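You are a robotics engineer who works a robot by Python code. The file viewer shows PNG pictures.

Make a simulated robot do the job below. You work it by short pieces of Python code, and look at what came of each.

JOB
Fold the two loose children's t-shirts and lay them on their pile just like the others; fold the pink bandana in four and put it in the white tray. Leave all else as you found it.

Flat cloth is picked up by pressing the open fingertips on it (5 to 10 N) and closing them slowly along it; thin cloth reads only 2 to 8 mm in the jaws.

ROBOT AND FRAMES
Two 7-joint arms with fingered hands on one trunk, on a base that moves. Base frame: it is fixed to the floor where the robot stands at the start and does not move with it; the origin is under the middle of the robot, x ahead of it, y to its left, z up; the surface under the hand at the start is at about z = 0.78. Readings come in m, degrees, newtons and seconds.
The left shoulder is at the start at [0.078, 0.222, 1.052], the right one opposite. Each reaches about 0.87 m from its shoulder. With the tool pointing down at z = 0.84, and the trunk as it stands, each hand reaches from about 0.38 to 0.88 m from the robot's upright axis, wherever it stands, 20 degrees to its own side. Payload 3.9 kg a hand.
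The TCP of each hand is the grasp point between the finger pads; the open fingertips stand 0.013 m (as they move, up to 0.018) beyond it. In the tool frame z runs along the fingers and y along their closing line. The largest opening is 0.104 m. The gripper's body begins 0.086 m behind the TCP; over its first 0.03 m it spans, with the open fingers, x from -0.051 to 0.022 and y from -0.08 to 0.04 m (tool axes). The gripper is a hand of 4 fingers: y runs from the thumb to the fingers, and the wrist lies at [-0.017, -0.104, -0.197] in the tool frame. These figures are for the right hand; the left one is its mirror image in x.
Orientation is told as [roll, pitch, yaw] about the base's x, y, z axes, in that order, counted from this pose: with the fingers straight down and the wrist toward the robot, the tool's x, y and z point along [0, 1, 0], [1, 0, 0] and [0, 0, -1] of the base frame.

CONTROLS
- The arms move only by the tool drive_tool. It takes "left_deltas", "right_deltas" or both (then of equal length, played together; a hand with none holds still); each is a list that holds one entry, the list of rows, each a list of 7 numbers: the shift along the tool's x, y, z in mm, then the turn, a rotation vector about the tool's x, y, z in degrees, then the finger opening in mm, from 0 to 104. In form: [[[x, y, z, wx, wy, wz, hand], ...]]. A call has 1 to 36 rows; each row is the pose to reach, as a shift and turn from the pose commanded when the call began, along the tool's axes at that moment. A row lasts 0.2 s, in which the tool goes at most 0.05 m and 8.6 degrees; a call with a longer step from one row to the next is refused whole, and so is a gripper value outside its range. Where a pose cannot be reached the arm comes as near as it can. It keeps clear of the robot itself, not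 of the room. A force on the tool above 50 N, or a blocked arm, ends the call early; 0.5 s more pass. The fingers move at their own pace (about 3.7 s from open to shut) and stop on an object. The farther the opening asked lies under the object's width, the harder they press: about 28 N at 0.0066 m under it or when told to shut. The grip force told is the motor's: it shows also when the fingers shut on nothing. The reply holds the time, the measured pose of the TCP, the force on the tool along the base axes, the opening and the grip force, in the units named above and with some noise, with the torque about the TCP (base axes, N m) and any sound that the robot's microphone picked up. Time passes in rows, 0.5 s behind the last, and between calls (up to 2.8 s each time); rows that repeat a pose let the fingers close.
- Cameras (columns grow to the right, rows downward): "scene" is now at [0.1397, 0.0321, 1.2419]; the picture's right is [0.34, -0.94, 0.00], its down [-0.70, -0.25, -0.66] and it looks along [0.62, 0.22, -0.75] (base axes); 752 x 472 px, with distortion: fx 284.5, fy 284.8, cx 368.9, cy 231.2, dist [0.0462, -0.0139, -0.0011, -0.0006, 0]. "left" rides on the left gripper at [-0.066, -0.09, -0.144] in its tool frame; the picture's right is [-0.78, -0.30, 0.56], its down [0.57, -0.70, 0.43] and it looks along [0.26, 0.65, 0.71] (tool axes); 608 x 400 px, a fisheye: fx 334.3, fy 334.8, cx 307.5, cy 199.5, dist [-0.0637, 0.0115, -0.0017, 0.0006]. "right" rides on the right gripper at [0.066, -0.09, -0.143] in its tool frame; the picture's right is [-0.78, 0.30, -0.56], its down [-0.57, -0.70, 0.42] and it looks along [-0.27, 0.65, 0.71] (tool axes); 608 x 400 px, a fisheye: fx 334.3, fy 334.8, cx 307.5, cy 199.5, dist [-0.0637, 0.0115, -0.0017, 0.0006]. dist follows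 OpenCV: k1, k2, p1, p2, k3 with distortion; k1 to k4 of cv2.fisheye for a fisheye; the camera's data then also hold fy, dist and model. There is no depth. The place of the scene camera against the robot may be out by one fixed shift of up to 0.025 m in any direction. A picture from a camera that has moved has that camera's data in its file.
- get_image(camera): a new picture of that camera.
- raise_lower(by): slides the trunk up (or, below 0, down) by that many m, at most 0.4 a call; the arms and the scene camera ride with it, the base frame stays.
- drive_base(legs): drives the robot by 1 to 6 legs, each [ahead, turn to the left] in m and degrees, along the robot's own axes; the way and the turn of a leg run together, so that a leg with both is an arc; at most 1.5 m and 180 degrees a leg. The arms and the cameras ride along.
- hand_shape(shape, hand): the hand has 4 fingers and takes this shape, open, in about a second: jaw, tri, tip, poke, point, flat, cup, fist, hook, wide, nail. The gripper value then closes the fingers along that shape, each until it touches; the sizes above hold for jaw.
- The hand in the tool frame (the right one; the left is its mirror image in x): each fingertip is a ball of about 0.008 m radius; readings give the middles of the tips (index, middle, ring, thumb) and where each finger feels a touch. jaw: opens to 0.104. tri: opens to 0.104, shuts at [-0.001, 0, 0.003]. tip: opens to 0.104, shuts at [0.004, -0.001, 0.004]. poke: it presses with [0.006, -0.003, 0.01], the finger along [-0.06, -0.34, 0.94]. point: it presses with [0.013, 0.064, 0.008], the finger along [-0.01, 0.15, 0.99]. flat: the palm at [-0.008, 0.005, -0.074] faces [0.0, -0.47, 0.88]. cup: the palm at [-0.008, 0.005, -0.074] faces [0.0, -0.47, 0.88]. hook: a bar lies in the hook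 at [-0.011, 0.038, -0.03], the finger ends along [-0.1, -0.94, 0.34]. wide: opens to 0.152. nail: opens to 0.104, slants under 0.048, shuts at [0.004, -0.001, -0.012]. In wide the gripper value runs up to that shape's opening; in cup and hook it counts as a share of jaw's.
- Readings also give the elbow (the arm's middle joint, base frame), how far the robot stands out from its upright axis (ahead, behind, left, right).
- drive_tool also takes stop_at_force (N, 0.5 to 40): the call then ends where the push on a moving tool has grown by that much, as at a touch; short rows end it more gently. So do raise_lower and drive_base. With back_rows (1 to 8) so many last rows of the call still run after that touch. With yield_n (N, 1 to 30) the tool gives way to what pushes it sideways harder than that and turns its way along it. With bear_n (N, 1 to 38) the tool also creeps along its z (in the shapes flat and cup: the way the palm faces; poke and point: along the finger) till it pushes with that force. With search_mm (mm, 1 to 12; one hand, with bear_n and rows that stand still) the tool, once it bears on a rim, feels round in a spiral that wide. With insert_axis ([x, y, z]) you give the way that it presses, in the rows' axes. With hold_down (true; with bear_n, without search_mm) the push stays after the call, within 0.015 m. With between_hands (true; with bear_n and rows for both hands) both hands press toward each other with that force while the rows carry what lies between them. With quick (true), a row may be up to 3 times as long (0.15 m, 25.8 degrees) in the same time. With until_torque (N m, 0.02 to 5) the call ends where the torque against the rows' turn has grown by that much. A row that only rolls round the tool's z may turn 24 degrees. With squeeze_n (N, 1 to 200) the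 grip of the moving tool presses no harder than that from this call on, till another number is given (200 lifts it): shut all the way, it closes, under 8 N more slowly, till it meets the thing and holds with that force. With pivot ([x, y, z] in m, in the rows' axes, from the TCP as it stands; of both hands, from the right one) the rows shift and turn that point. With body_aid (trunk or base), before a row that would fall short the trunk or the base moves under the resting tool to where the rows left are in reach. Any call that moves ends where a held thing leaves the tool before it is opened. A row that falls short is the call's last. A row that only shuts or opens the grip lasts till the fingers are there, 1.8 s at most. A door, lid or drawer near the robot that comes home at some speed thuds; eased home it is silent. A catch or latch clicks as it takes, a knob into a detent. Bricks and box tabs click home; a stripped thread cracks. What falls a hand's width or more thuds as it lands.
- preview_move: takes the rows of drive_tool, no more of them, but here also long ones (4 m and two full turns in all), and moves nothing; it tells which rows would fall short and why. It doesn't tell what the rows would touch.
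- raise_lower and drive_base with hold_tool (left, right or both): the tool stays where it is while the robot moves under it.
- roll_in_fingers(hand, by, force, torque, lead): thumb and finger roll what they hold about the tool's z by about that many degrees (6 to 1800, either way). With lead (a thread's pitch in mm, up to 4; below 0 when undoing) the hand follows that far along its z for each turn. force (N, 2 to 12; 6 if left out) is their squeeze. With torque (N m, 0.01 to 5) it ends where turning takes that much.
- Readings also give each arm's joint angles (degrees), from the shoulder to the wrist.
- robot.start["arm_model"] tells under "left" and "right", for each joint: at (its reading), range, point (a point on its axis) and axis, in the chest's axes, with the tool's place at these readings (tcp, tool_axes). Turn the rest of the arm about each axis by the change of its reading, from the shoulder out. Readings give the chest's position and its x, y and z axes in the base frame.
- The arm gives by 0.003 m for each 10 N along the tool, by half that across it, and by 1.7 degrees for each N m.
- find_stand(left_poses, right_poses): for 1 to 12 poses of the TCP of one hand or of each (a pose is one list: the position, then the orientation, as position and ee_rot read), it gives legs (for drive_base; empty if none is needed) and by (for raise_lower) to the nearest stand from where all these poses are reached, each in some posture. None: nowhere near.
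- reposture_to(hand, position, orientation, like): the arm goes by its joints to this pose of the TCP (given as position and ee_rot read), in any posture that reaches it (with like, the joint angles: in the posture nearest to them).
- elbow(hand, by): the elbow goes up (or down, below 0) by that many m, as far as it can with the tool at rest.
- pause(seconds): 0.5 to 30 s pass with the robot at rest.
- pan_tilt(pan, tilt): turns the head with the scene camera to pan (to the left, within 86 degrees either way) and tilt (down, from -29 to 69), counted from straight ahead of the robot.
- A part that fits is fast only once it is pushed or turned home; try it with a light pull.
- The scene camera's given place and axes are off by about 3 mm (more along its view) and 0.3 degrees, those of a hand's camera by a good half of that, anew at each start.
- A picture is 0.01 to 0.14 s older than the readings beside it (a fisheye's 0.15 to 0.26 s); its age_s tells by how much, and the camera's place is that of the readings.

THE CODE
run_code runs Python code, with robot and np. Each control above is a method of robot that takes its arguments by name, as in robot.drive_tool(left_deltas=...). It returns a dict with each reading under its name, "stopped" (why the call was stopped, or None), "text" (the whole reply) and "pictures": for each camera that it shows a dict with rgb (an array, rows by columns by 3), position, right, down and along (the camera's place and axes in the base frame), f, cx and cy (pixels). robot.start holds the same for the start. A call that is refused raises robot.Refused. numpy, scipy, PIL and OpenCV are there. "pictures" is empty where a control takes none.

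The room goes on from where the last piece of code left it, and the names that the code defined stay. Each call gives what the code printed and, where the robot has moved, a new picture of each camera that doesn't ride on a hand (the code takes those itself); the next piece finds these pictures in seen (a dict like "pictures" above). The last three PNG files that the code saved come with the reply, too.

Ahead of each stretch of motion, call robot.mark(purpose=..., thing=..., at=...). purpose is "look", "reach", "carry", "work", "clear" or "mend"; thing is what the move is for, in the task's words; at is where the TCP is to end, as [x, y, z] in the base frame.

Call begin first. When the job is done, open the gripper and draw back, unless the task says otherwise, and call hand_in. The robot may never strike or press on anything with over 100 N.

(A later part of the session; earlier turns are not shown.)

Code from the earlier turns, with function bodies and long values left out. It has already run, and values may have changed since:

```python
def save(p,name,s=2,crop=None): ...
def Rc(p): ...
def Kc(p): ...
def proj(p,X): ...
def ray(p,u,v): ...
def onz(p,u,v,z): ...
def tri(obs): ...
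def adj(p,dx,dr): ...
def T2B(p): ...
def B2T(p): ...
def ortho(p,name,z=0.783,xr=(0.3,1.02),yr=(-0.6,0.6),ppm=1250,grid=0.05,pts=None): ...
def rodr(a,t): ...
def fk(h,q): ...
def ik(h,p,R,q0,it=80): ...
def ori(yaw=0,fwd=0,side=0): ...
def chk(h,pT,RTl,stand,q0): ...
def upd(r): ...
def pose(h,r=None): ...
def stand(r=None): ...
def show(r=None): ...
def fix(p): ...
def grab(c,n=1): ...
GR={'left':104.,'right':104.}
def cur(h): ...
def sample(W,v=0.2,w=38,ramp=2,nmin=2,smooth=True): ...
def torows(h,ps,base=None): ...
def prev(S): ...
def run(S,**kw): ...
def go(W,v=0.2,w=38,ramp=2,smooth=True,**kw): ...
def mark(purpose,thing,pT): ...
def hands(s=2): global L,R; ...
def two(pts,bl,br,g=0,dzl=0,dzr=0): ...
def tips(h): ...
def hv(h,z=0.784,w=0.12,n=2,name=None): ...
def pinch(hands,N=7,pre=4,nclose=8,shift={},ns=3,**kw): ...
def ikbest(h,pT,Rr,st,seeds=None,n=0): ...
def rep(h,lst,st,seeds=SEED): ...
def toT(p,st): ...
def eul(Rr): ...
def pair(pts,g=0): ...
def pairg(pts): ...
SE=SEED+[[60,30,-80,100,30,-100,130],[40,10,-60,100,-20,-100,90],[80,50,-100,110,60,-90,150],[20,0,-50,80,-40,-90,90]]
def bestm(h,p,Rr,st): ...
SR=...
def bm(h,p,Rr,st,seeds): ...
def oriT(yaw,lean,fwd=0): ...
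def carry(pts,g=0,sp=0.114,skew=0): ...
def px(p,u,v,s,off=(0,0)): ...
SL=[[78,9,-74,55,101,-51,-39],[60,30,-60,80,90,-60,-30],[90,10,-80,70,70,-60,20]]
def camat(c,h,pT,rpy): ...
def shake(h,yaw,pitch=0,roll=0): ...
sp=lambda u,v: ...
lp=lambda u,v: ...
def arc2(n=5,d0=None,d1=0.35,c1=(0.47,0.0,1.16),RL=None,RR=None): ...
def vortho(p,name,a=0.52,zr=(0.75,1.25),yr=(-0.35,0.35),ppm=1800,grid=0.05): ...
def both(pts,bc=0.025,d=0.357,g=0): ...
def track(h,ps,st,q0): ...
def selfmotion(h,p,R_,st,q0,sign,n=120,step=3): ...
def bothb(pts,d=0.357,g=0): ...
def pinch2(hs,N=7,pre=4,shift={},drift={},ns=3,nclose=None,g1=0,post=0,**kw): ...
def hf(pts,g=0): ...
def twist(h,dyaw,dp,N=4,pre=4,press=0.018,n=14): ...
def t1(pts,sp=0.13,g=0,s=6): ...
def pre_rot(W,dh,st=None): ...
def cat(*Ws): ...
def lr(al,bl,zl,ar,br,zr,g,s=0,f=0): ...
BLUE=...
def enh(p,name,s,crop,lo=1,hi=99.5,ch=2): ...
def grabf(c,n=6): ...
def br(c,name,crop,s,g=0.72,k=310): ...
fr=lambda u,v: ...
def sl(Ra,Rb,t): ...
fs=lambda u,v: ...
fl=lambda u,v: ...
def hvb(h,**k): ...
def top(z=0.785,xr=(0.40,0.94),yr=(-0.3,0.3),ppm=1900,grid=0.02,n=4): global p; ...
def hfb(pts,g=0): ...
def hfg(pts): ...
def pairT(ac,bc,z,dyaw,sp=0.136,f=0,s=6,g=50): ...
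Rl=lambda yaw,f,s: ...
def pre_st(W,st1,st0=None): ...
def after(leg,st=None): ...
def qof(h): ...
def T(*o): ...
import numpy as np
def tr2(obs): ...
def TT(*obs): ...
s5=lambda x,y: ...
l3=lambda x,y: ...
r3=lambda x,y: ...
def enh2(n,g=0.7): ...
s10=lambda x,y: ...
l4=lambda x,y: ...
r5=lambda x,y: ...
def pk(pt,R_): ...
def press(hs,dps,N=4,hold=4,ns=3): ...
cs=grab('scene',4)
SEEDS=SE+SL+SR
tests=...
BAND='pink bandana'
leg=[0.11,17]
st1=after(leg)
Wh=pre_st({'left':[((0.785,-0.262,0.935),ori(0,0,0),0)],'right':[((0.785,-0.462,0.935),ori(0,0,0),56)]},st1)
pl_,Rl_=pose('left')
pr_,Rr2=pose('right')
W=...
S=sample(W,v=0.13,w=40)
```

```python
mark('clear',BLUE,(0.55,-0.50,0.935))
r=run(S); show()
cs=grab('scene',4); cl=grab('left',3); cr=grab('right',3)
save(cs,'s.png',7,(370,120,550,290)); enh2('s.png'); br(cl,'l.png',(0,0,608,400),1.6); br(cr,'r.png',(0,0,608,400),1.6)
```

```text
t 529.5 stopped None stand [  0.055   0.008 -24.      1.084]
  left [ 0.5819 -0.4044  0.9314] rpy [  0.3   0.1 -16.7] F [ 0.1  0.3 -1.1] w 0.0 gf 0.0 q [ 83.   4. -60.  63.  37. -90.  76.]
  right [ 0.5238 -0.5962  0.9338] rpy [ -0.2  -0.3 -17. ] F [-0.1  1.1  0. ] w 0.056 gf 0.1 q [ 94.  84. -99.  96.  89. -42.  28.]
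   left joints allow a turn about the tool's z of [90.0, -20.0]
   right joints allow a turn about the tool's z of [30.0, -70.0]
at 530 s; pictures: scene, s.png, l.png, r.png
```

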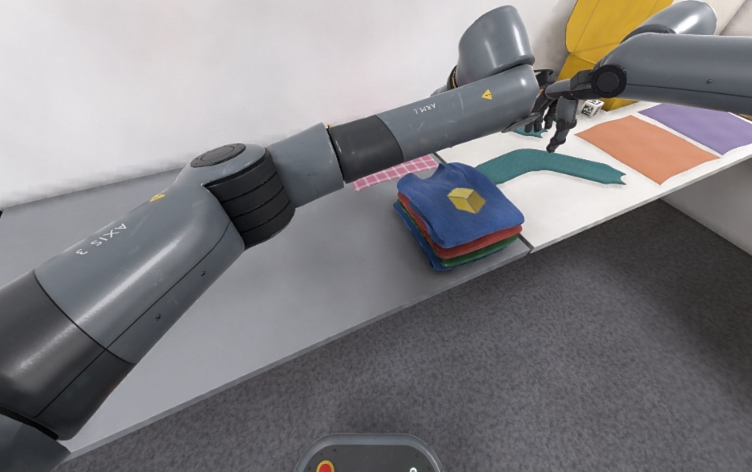

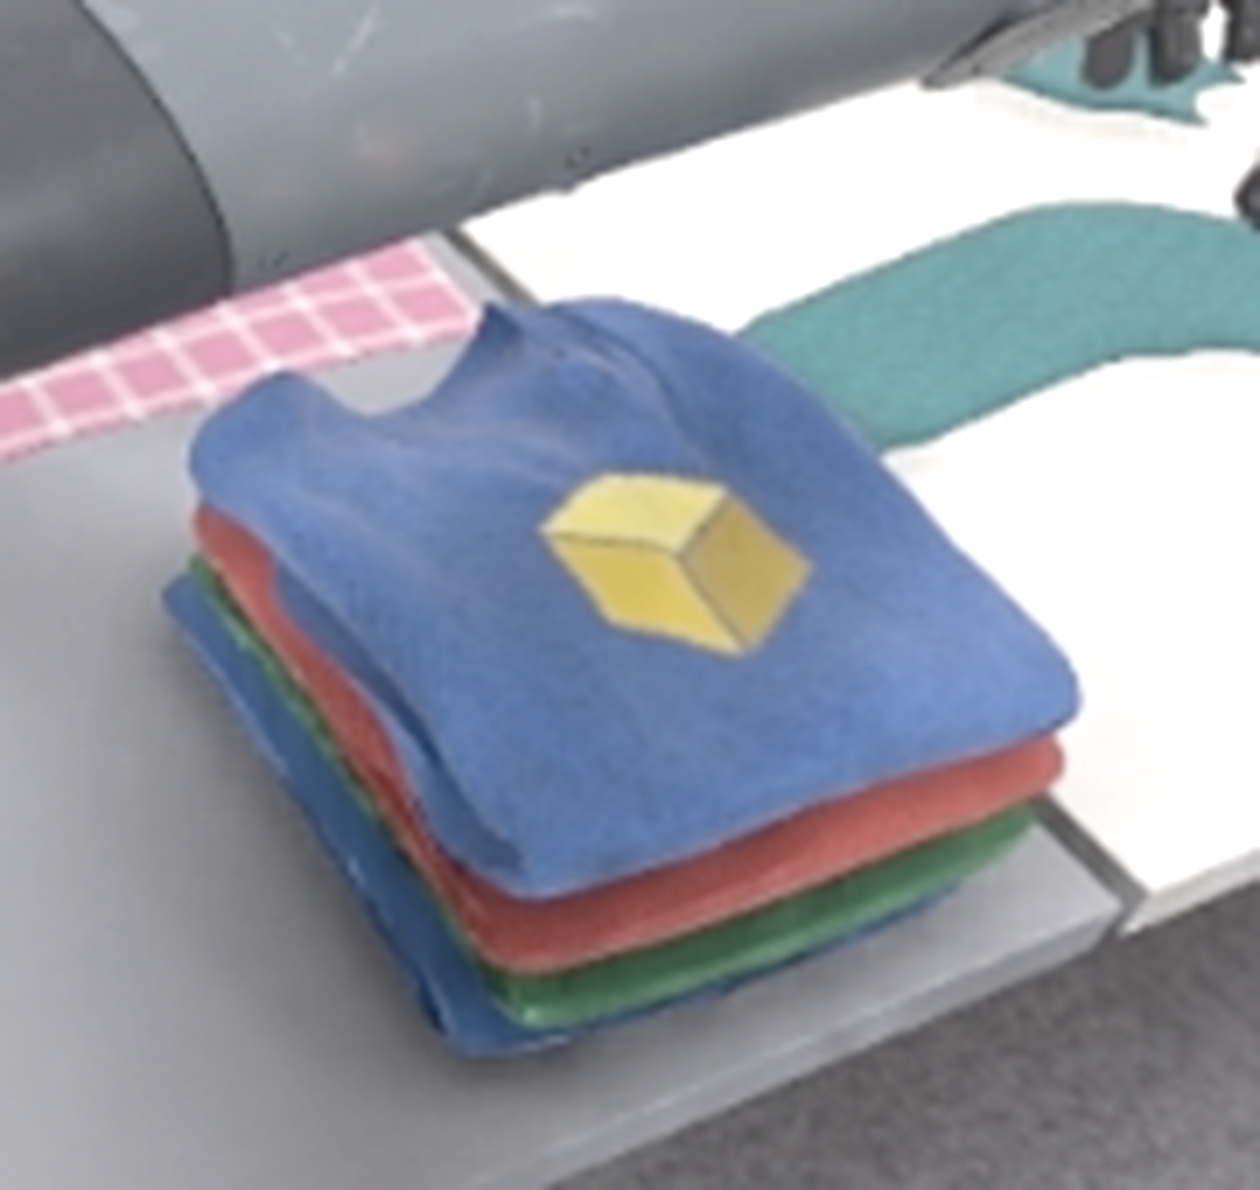

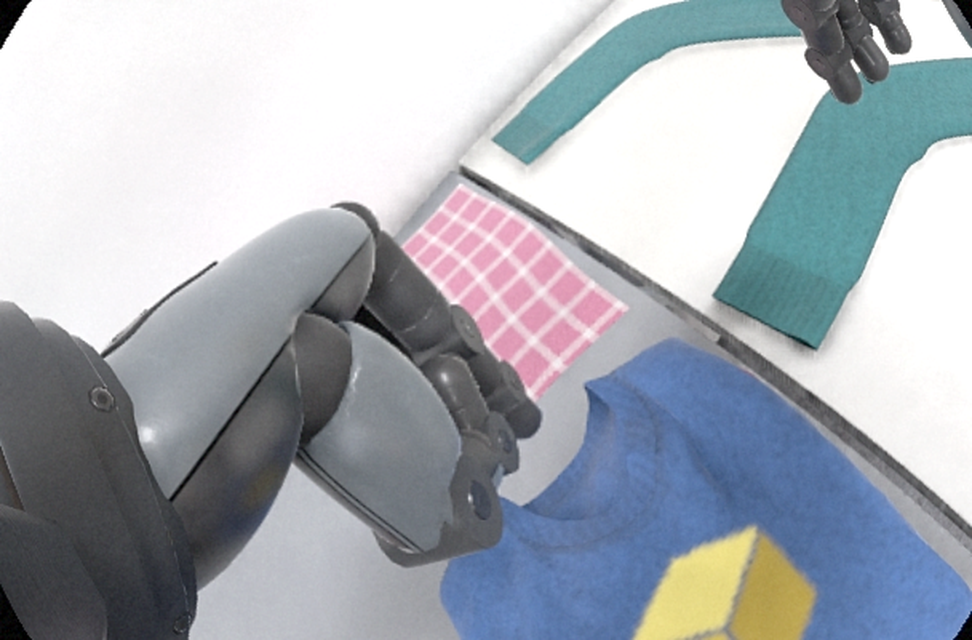

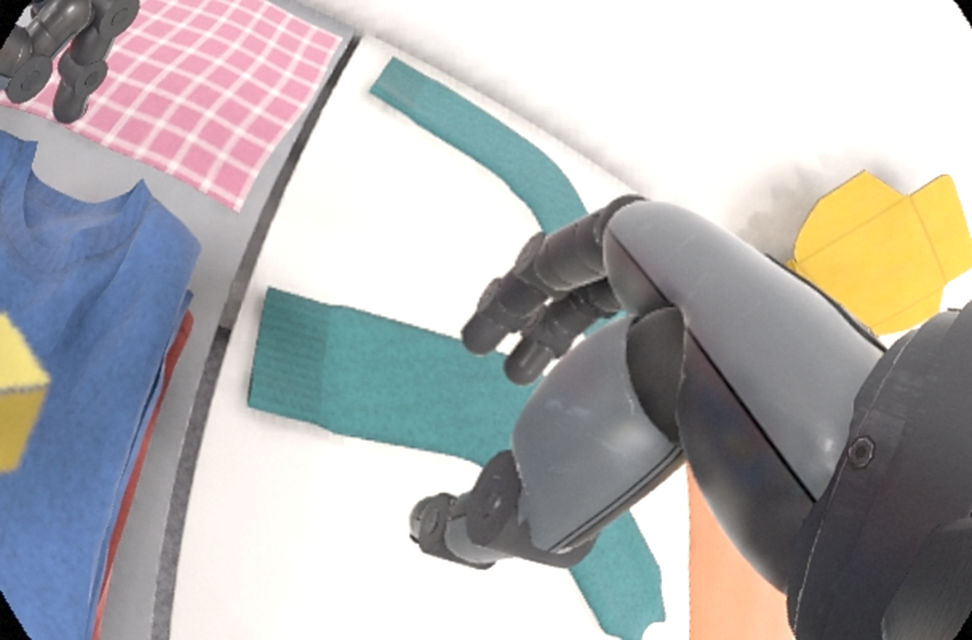

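```python
mark('reach',BAND,(0.785,-0.362,0.935))
r=upd(robot.hand_shape(shape='jaw',hand='left')); GR['left']=104.
r=upd(robot.drive_base(legs=[leg])); show()
cs=grab('scene',4); cl=grab('left',3); cr=grab('right',3)
for c_,n_ in ((cs,'o.png'),(cl,'lo.png'),(cr,'ro.png')):
    ortho(c_,n_,z=0.781,xr=(0.64,0.96),yr=(-0.53,-0.20),ppm=2800,grid=0.02,pts=tips('left')+tips('right'))
```

```text
t 532.4 stopped None stand [ 0.162 -0.023 -7.2    1.084]
  left [ 0.7852 -0.2674  0.9317] rpy [ 0.3  0.1 -0.1] F [ 0.4  0.5 -0.4] w 0.0989 gf 0.0 q [ 83.   3. -60.  63.  37. -90.  76.]
  right [ 0.7841 -0.4674  0.9337] rpy [-0.4 -0.2 -0.3] F [-0.6  0.5  0.2] w 0.056 gf 0.1 q [ 94.  84. -99.  96.  89. -42.  28.]
at 532 s; pictures: scene, o.png, lo.png, ro.png
```

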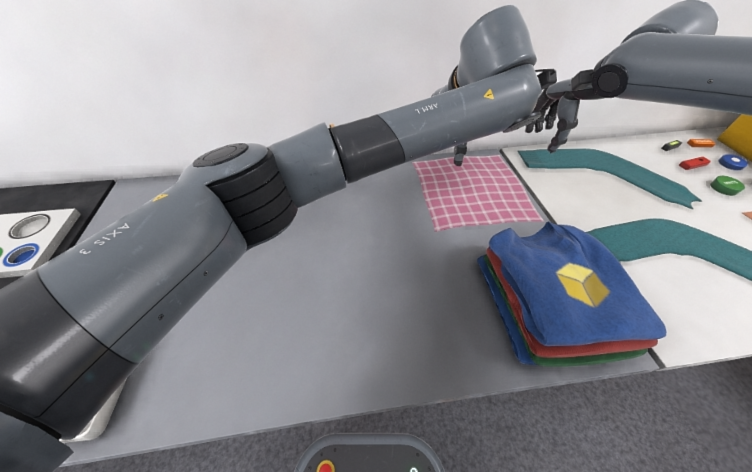

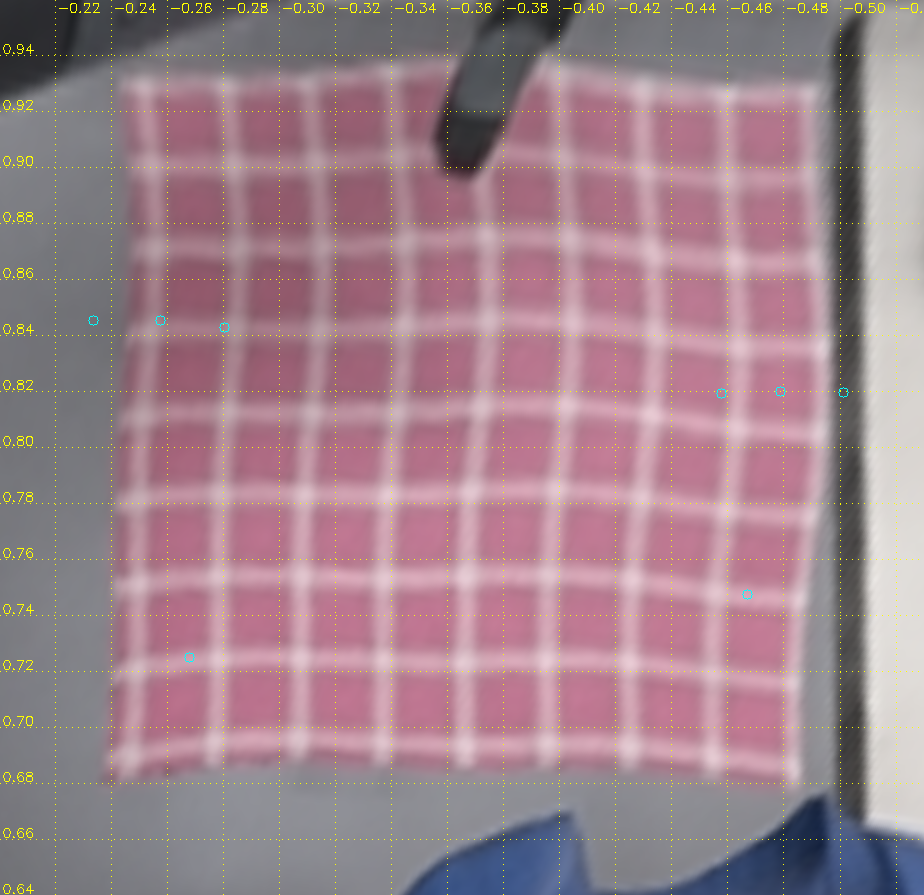

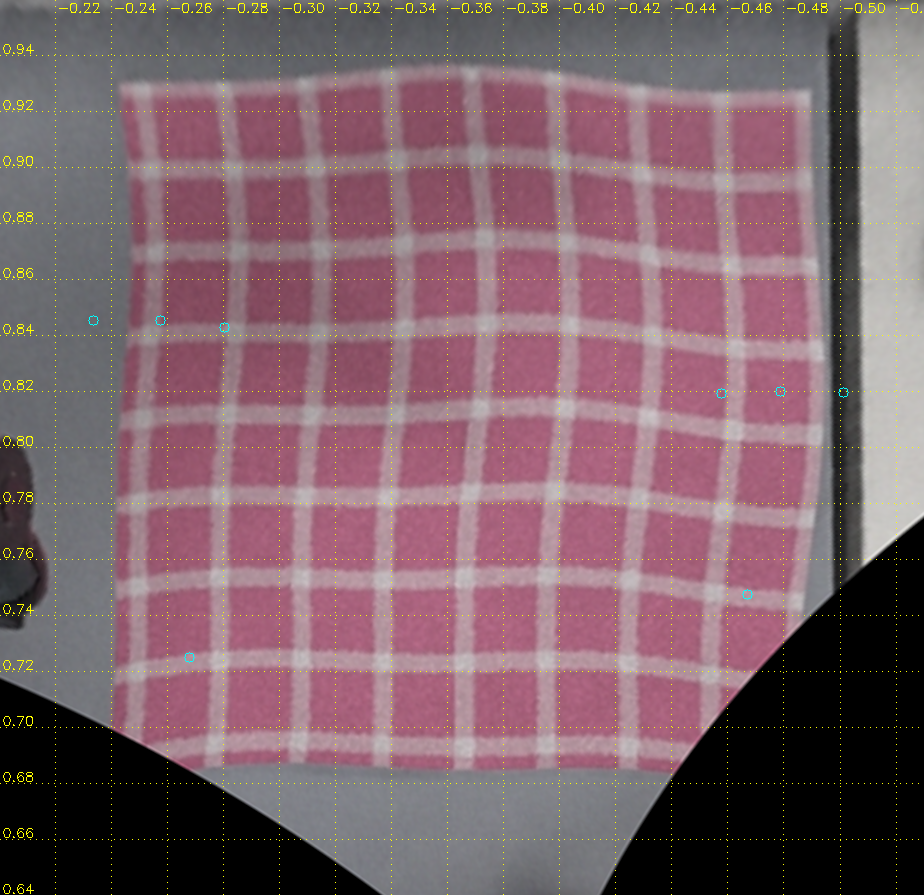

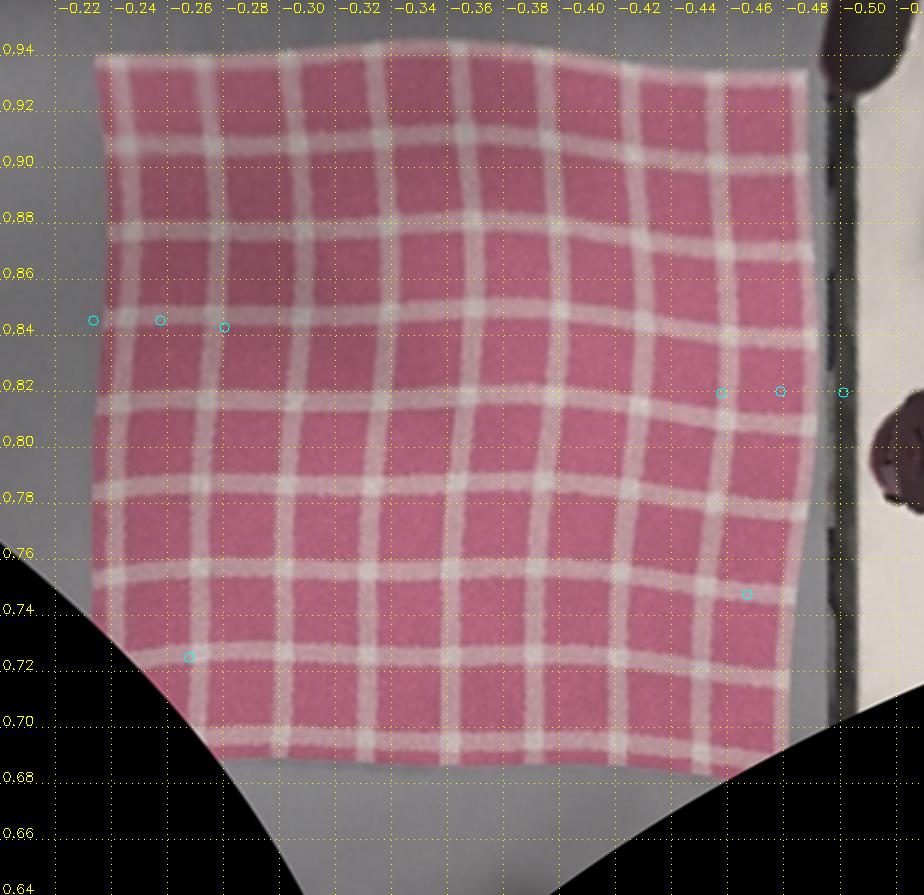

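```python
W={'left':[((0.800,-0.271,0.86),ori(0,1,0),60),((0.807,-0.272,0.818),ori(0,1,0),48)],
   'right':[((0.798,-0.465,0.866),ori(0,1,0),50),((0.805,-0.464,0.824),ori(0,1,0),48)]}
S=sample(W,v=0.1); r=prev(S)
if 'every row' in r['text']:
    mark('reach',BAND,(0.806,-0.368,0.82))
    r=run(S); show()
    cl=grab('left',3); cr=grab('right',3)
    ortho(cl,'lo.png',z=0.781,xr=(0.66,0.95),yr=(-0.45,-0.20),ppm=3000,grid=0.02,pts=tips('left'))
    ortho(cr,'ro.png',z=0.787,xr=(0.66,0.95),yr=(-0.53,-0.28),ppm=3000,grid=0.02,pts=tips('right'))
    print(np.round(tips('left'),4),np.round(tips('right'),4))
```

```text
11 rows; every row is in reach
left fingertips at the last pose, as now bent (base frame): [[0.911, -0.005, 0.816], [0.906, 0.017, 0.815], [0.898, 0.04, 0.819], [0.795, -0.03, 0.816]]
right fingertips at the last pose, as now bent (base frame): [[0.94, -0.175, 0.82], [0.947, -0.195, 0.82], [0.953, -0.216, 0.825], [0.874, -0.207, 0.82]]
t 535.1 stopped None stand [ 0.162 -0.023 -7.2    1.084]
  left [ 0.8072 -0.2712  0.8176] rpy [ 0.2 -0.8 -0.2] F [ 0.3 -0.1 -0.8] w 0.0432 gf 0.0 q [ 77.  -2. -70.  51.  34. -75.  79.]
  right [ 0.806  -0.4642  0.8241] rpy [ 0.  -1.1  0. ] F [-0.4  0.2  0.2] w 0.048 gf 0.1 q [  84.   75. -103.   89.   80.  -29.   35.]
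   left joints allow a turn about the tool's z of [80.0, -10.0]
   right joints allow a turn about the tool's z of [30.0, 0.0]
[[ 0.835  -0.2802  0.8138]
 [ 0.837  -0.2605  0.8148]
 [ 0.8392 -0.2398  0.8184]
 [ 0.7811 -0.2708  0.8152]] [[ 0.8387 -0.4542  0.821 ]
 [ 0.8381 -0.4757  0.8214]
 [ 0.8388 -0.4961  0.8231]
 [ 0.7724 -0.4646  0.8202]]
at 535 s; pictures: scene, lo.png, ro.png
```

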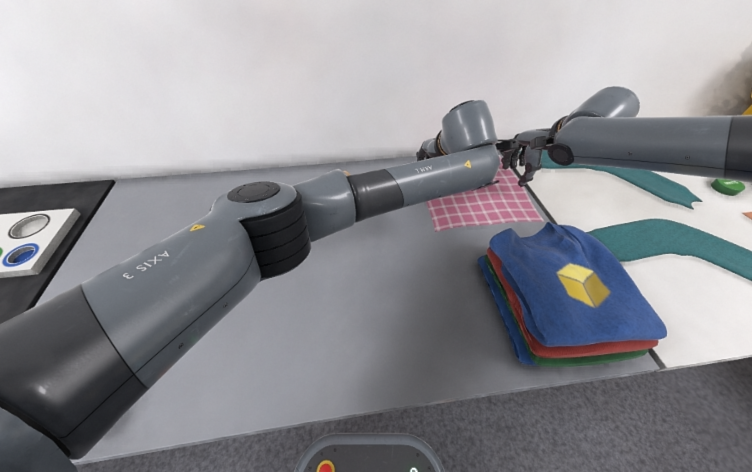

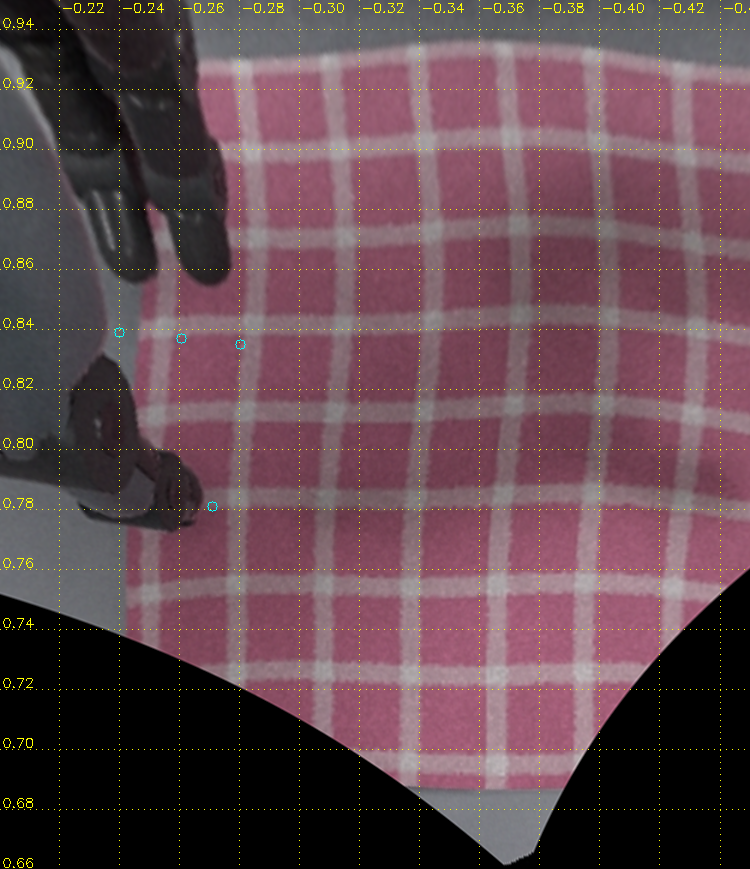

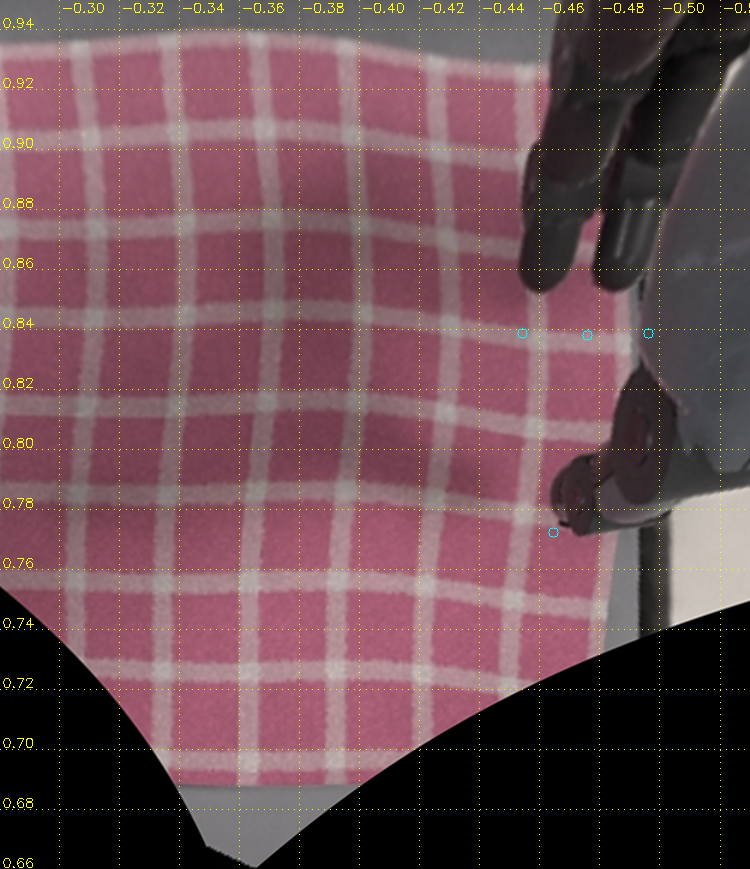

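```python
r=pinch2(['left','right'],N=7,shift={'left':(0.0005,0,-0.022),'right':(-0.002,0.001,-0.022)},pre=6,post=1,nclose=10)
show(); hands(1.5)
```

```text
t 542.3 stopped None stand [ 0.161 -0.021 -7.2    1.084]
  left [ 0.8073 -0.2721  0.7915] rpy [ 0.  -1.3 -0.2] F [ 0.2 -1.1  5.8] w 0.0 gf 28.2 q [ 75.  -4. -71.  47.  33. -72.  80.]
  right [ 0.8039 -0.4611  0.7959] rpy [ 0.1 -1.5  0.1] F [-0.1  1.6  6.4] w 0.0038 gf 27.7 q [  80.   73. -103.   88.   75.  -26.   39.]
   left_mean force [0.77, 0.1, 7.19]
   right_mean force [-0.1, 0.53, 6.96]
   left joints allow a turn about the tool's z of [80.0, -10.0]
   right joints allow a turn about the tool's z of [30.0, 0.0]
at 542 s; pictures: scene, l.png, r.png
```

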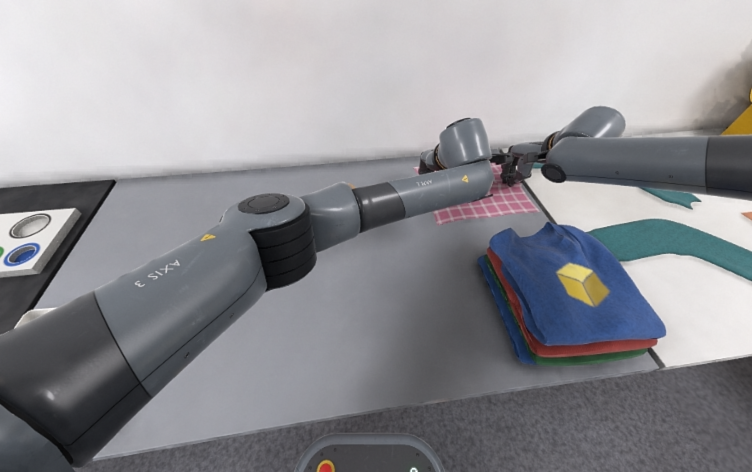

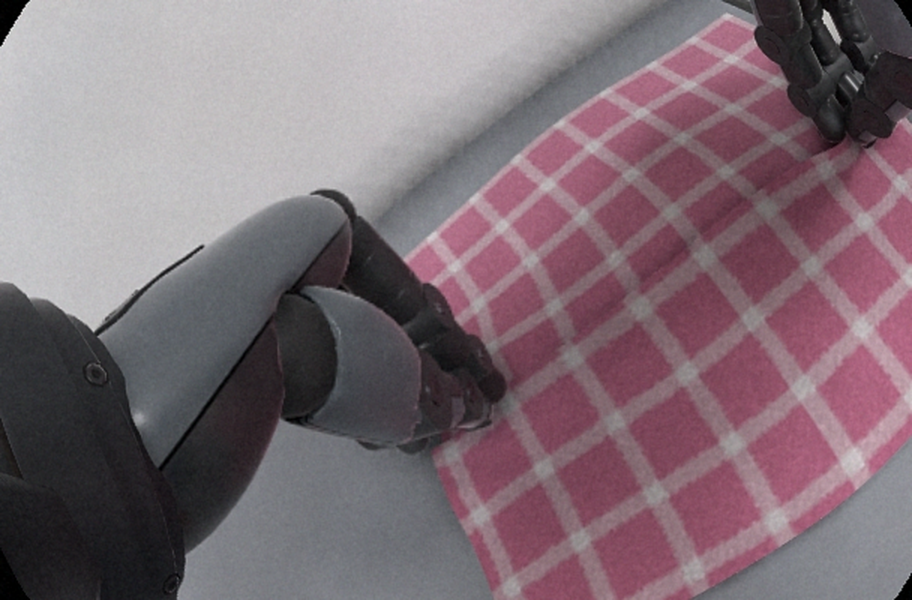

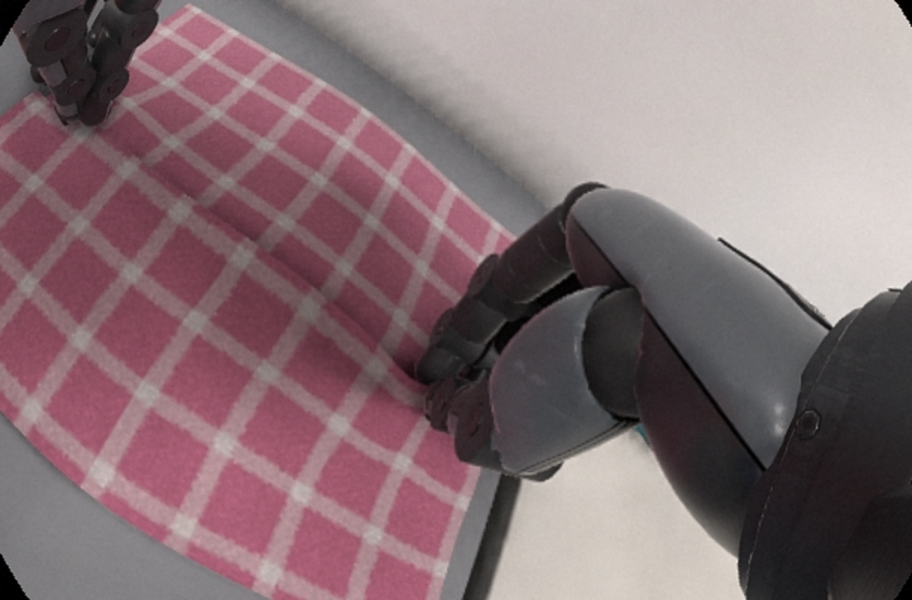

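```python
cl=grab('left',3); cr=grab('right',3)
ortho(cl,'lo.png',z=0.781,xr=(0.66,0.95),yr=(-0.52,-0.20),ppm=3000,grid=0.02,pts=tips('left')); enh2('lo.png')
br(cl,'l.png',(240,170,440,330),5); br(cr,'r.png',(170,170,370,330),5)
print(np.round(tips('left'),4),np.round(tips('right'),4))
```

```text
[[ 0.8117 -0.2794  0.7862]
 [ 0.8101 -0.2611  0.788 ]
 [ 0.8074 -0.2422  0.7913]
 [ 0.8081 -0.2703  0.789 ]] [[ 0.8126 -0.4533  0.7934]
 [ 0.8132 -0.4725  0.7926]
 [ 0.8099 -0.4914  0.7956]
 [ 0.8022 -0.4609  0.796 ]]
at 542 s; pictures: lo.png, l.png, r.png
```

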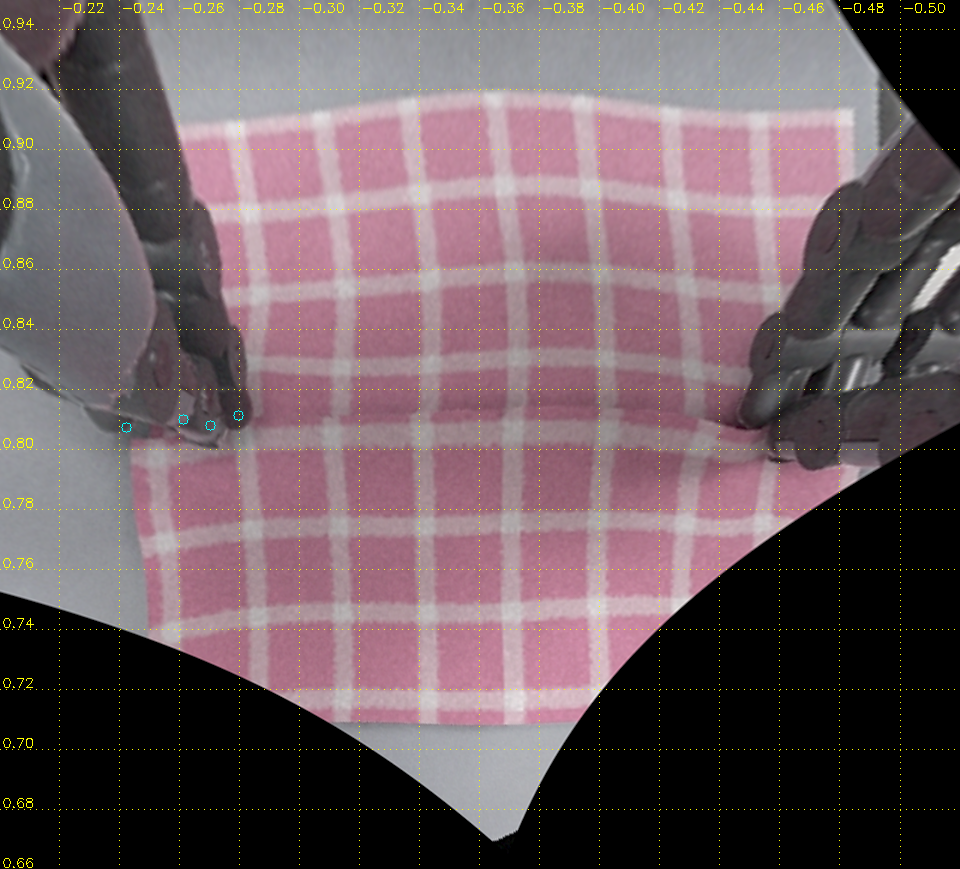

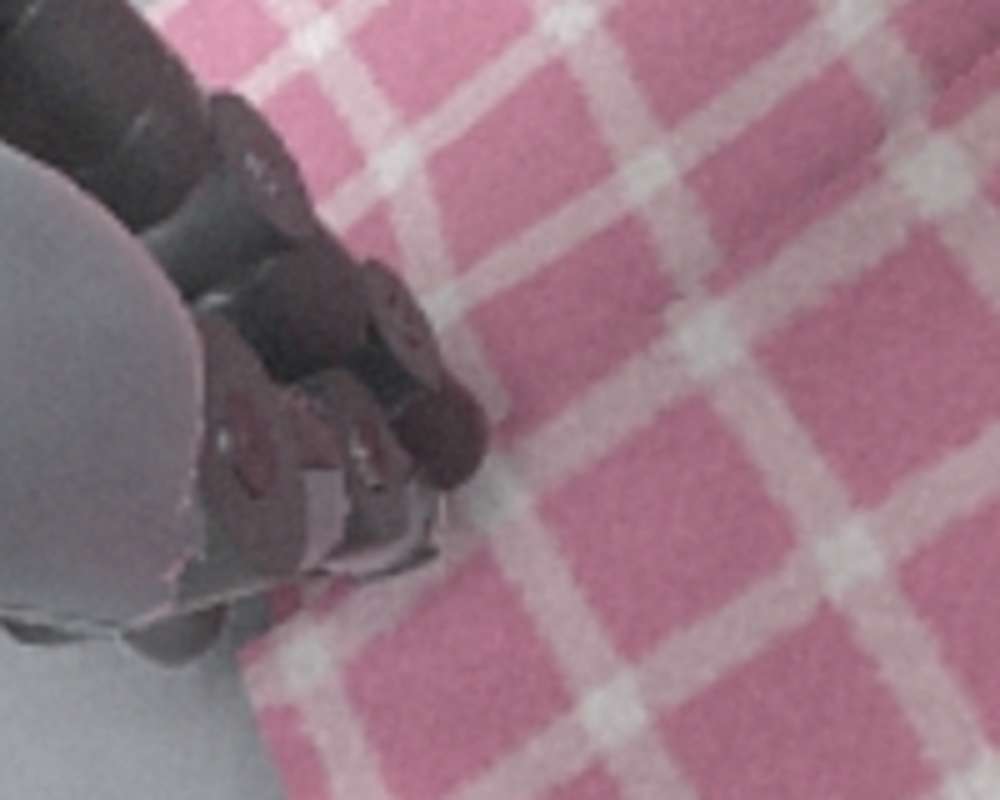

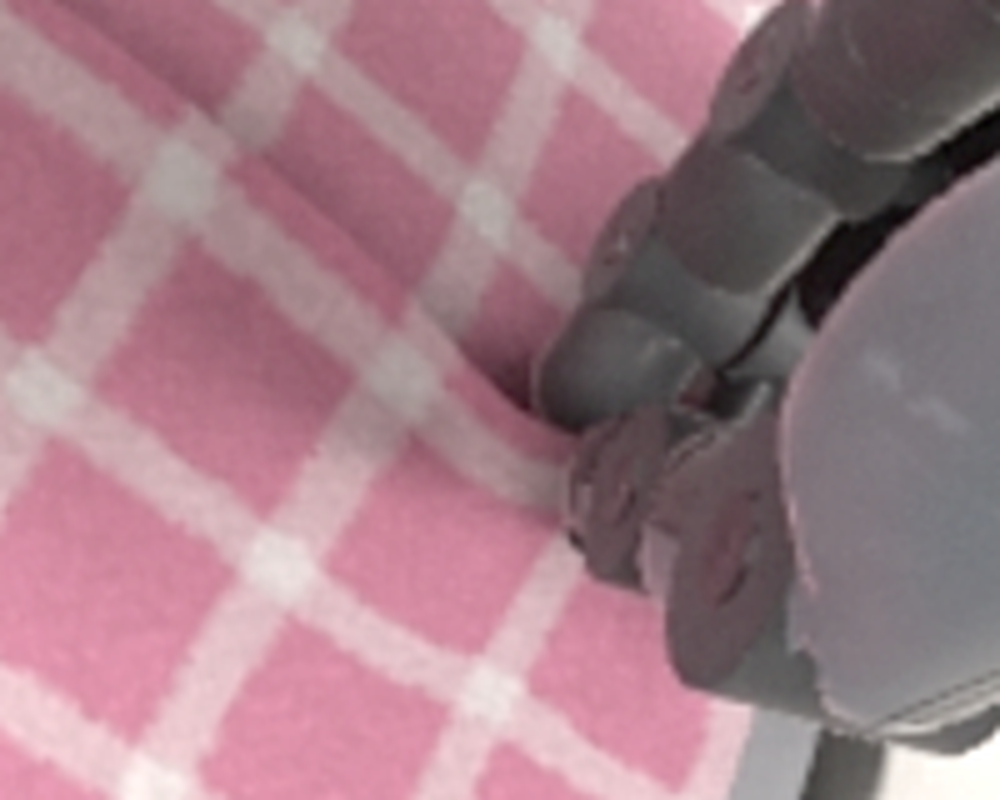

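```python
W={'left':[((0.807,-0.272,0.828),ori(0,1,0),0)],'right':[((0.804,-0.461,0.834),ori(0,1,0),0)]}
mark('work',BAND,(0.806,-0.367,0.83))
r=go(W,v=0.06); show(); hands(1.5)
```

```text
STOP stopped in row 4 (left hand): the held thing left the tool; the commanded pose is now the measured one
t 543.5 stopped stopped in row 4 (left hand): the held thing left the tool; the commanded pose is now the measured one stand [ 0.162 -0.022 -7.2    1.084]
  left [ 0.8079 -0.2714  0.8141] rpy [ 0.  -1.  -0.2] F [ 0.2  0.6 -0.9] w 0.0 gf 27.3 q [ 78.  -1. -73.  51.  37. -74.  81.]
  right [ 0.804  -0.4625  0.818 ] rpy [ 0.1 -0.5  0. ] F [0.3 0.4 0.2] w 0.0035 gf 28.4 q [  82.   75. -102.   89.   79.  -29.   35.]
   left joints allow a turn about the tool's z of [80.0, -10.0]
   right joints allow a turn about the tool's z of [30.0, 0.0]
   stopped in row 4 (left hand) the held thing left the tool; the commanded pose is now the measured one
at 544 s; pictures: scene, l.png, r.png
```

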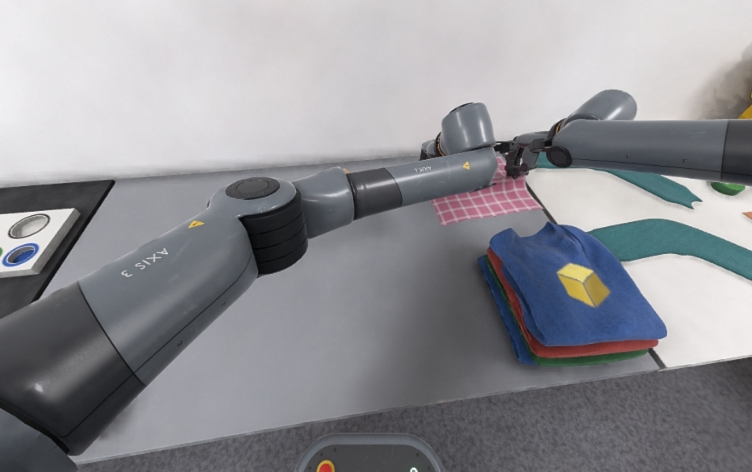

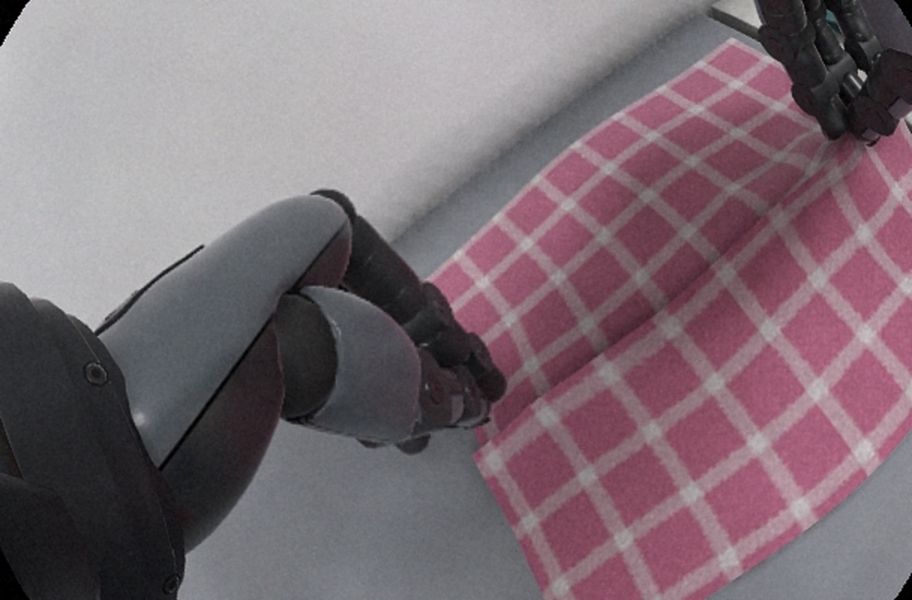

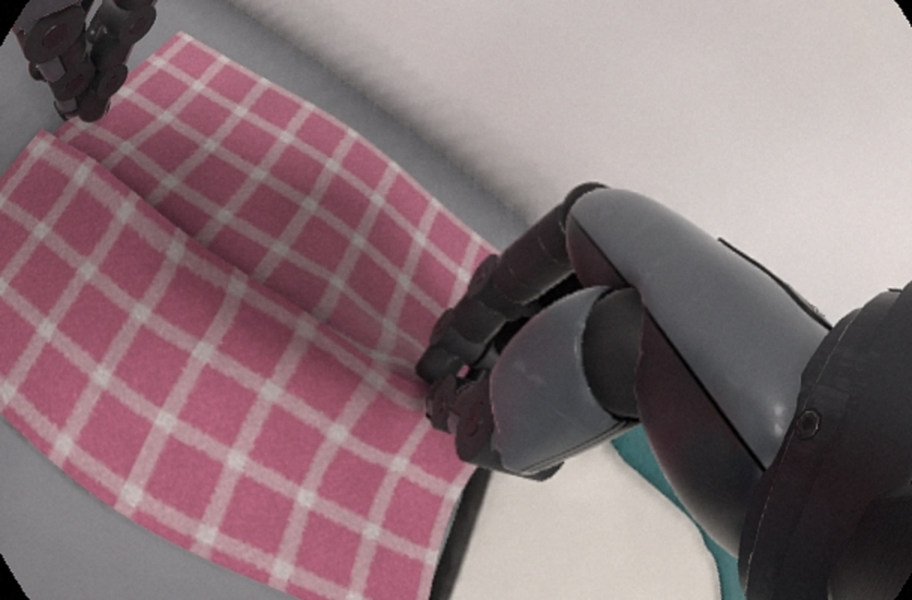

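```python
cl=grab('left',3); cr=grab('right',3); cs=grab('scene',3)
ortho(cl,'lo.png',z=0.781,xr=(0.68,0.94),yr=(-0.52,-0.20),ppm=3300,grid=0.02,pts=tips('left')); enh2('lo.png')
ortho(cr,'ro.png',z=0.787,xr=(0.68,0.94),yr=(-0.52,-0.20),ppm=3300,grid=0.02,pts=tips('right')); enh2('ro.png')
br(cr,'r.png',(0,60,330,300),3.3)
```

```text
at 544 s; pictures: lo.png, ro.png, r.png
```

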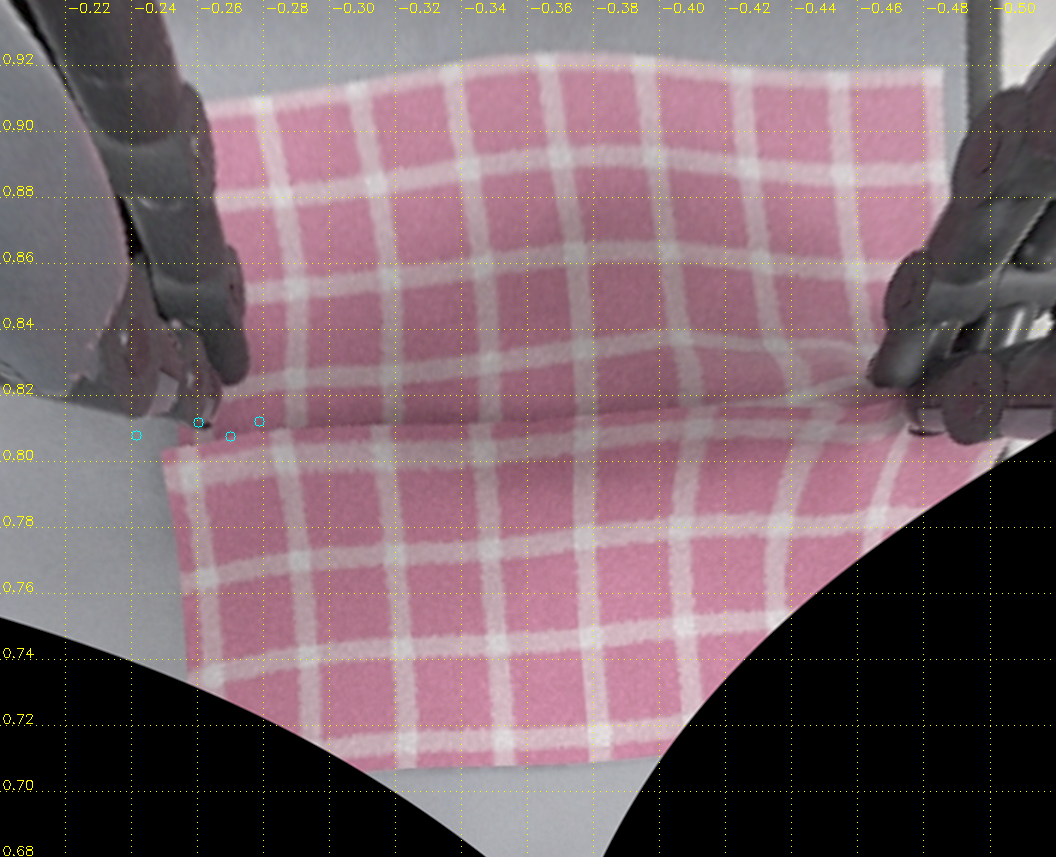

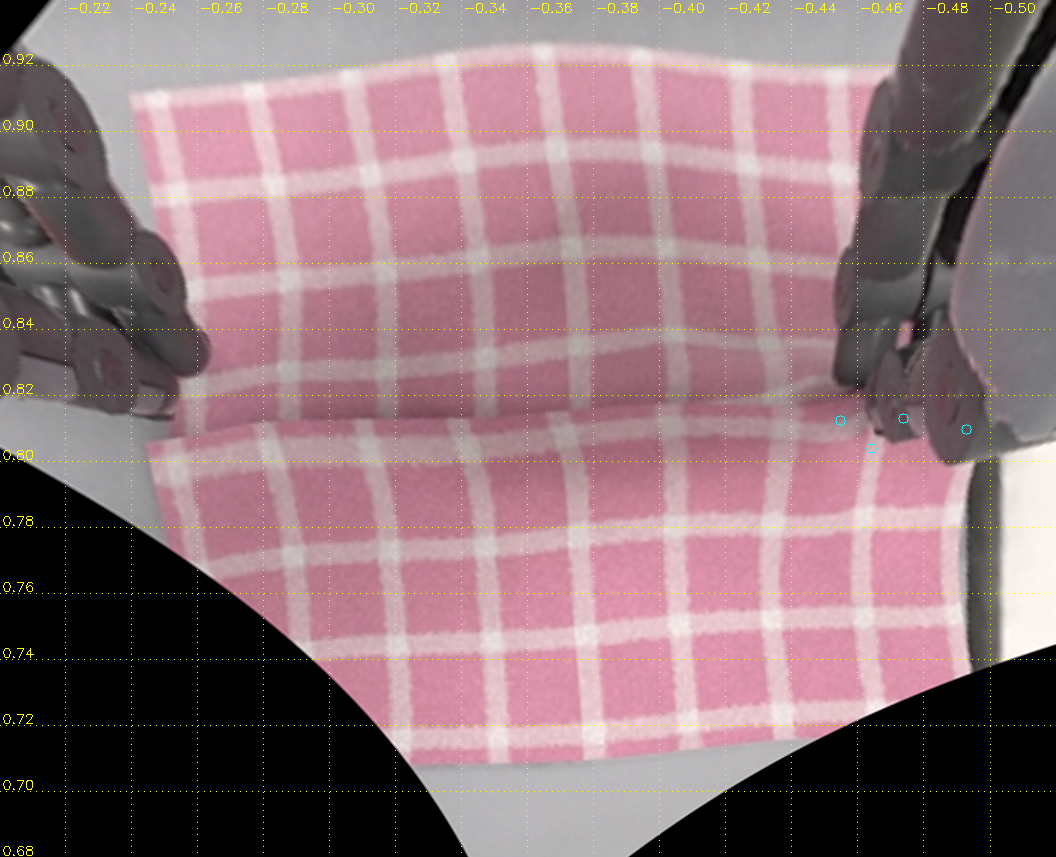

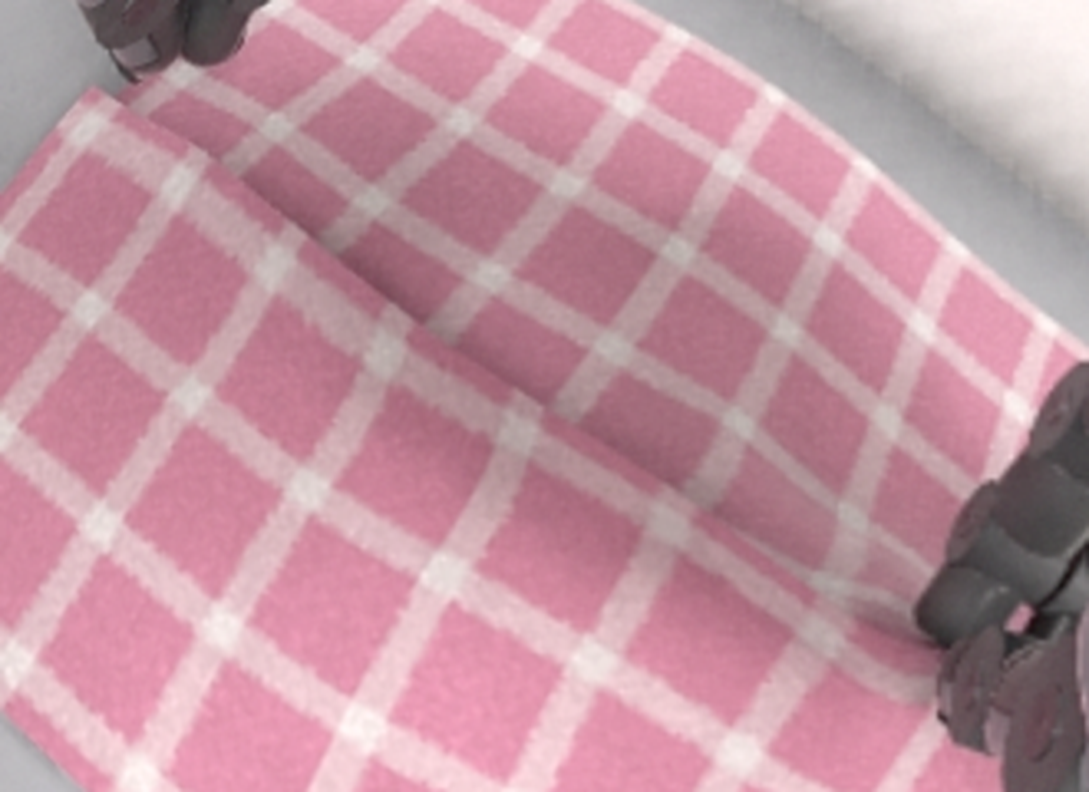

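```python
mark('mend',BAND,(0.80,-0.367,0.793))
GR['left']=0.; GR['right']=0.
W={'left':[((0.801,-0.276,0.803),ori(0,1,0),34)],'right':[((0.803,-0.461,0.803),ori(0,1,0),0)]}
r=go(W,v=0.05); show()
D={}
for h,g0,g1,dz in (('left',34,80,-0.008),('right',0,70,-0.004)):
    p0,R_=pose(h); ps=[(p0+[0,0,dz*min(1,(i+1)/2)],R_,g0) for i in range(3)]
    n=13
    ps+=[(p0+[-0.004*(i+1)/n,0,dz],R_,g0+(g1-g0)*(i+1)/n) for i in range(n)]
    D[h+'_deltas']=[torows(h,ps)]; GR[h]=float(g1)
r=upd(robot.drive_tool(**D,bear_n=3.5)); show()
cl=grab('left',3); cr=grab('right',3)
ortho(cl,'lo.png',z=0.781,xr=(0.65,0.96),yr=(-0.52,-0.20),ppm=2800,grid=0.02,pts=tips('left')); enh2('lo.png')
ortho(cr,'ro.png',z=0.787,xr=(0.65,0.96),yr=(-0.52,-0.20),ppm=2800,grid=0.02,pts=tips('right')); enh2('ro.png')
```

```text
t 546.4 stopped None stand [ 0.162 -0.022 -7.2    1.084]
  left [ 0.8013 -0.2763  0.803 ] rpy [ 0.  -1.1 -0.2] F [ 0.6  0.4 -0.7] w 0.0336 gf 0.0 q [ 78.  -1. -75.  51.  38. -73.  83.]
  right [ 0.8031 -0.4614  0.8031] rpy [ 0. -1.  0.] F [0.  0.1 0.1] w 0.0035 gf 28.4 q [  80.   74. -102.   89.   76.  -27.   38.]
   left joints allow a turn about the tool's z of [80.0, -10.0]
   right joints allow a turn about the tool's z of [30.0, 0.0]
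t 551.9 stopped None stand [ 0.161 -0.022 -7.2    1.084]
  left [ 0.7967 -0.276   0.7911] rpy [ 0.  -0.9 -0.2] F [-0.4  0.2  3.6] w 0.0797 gf 0.1 q [ 77.  -2. -76.  51.  37. -73.  83.]
  right [ 0.7986 -0.4606  0.7972] rpy [ 0.  -0.9 -0.1] F [0.6 0.2 4.9] w 0.0576 gf 0.0 q [  80.   74. -102.   89.   74.  -27.   39.]
   left joints allow a turn about the tool's z of [80.0, -10.0]
   right joints allow a turn about the tool's z of [30.0, 0.0]
at 552 s; pictures: scene, lo.png, ro.png
```

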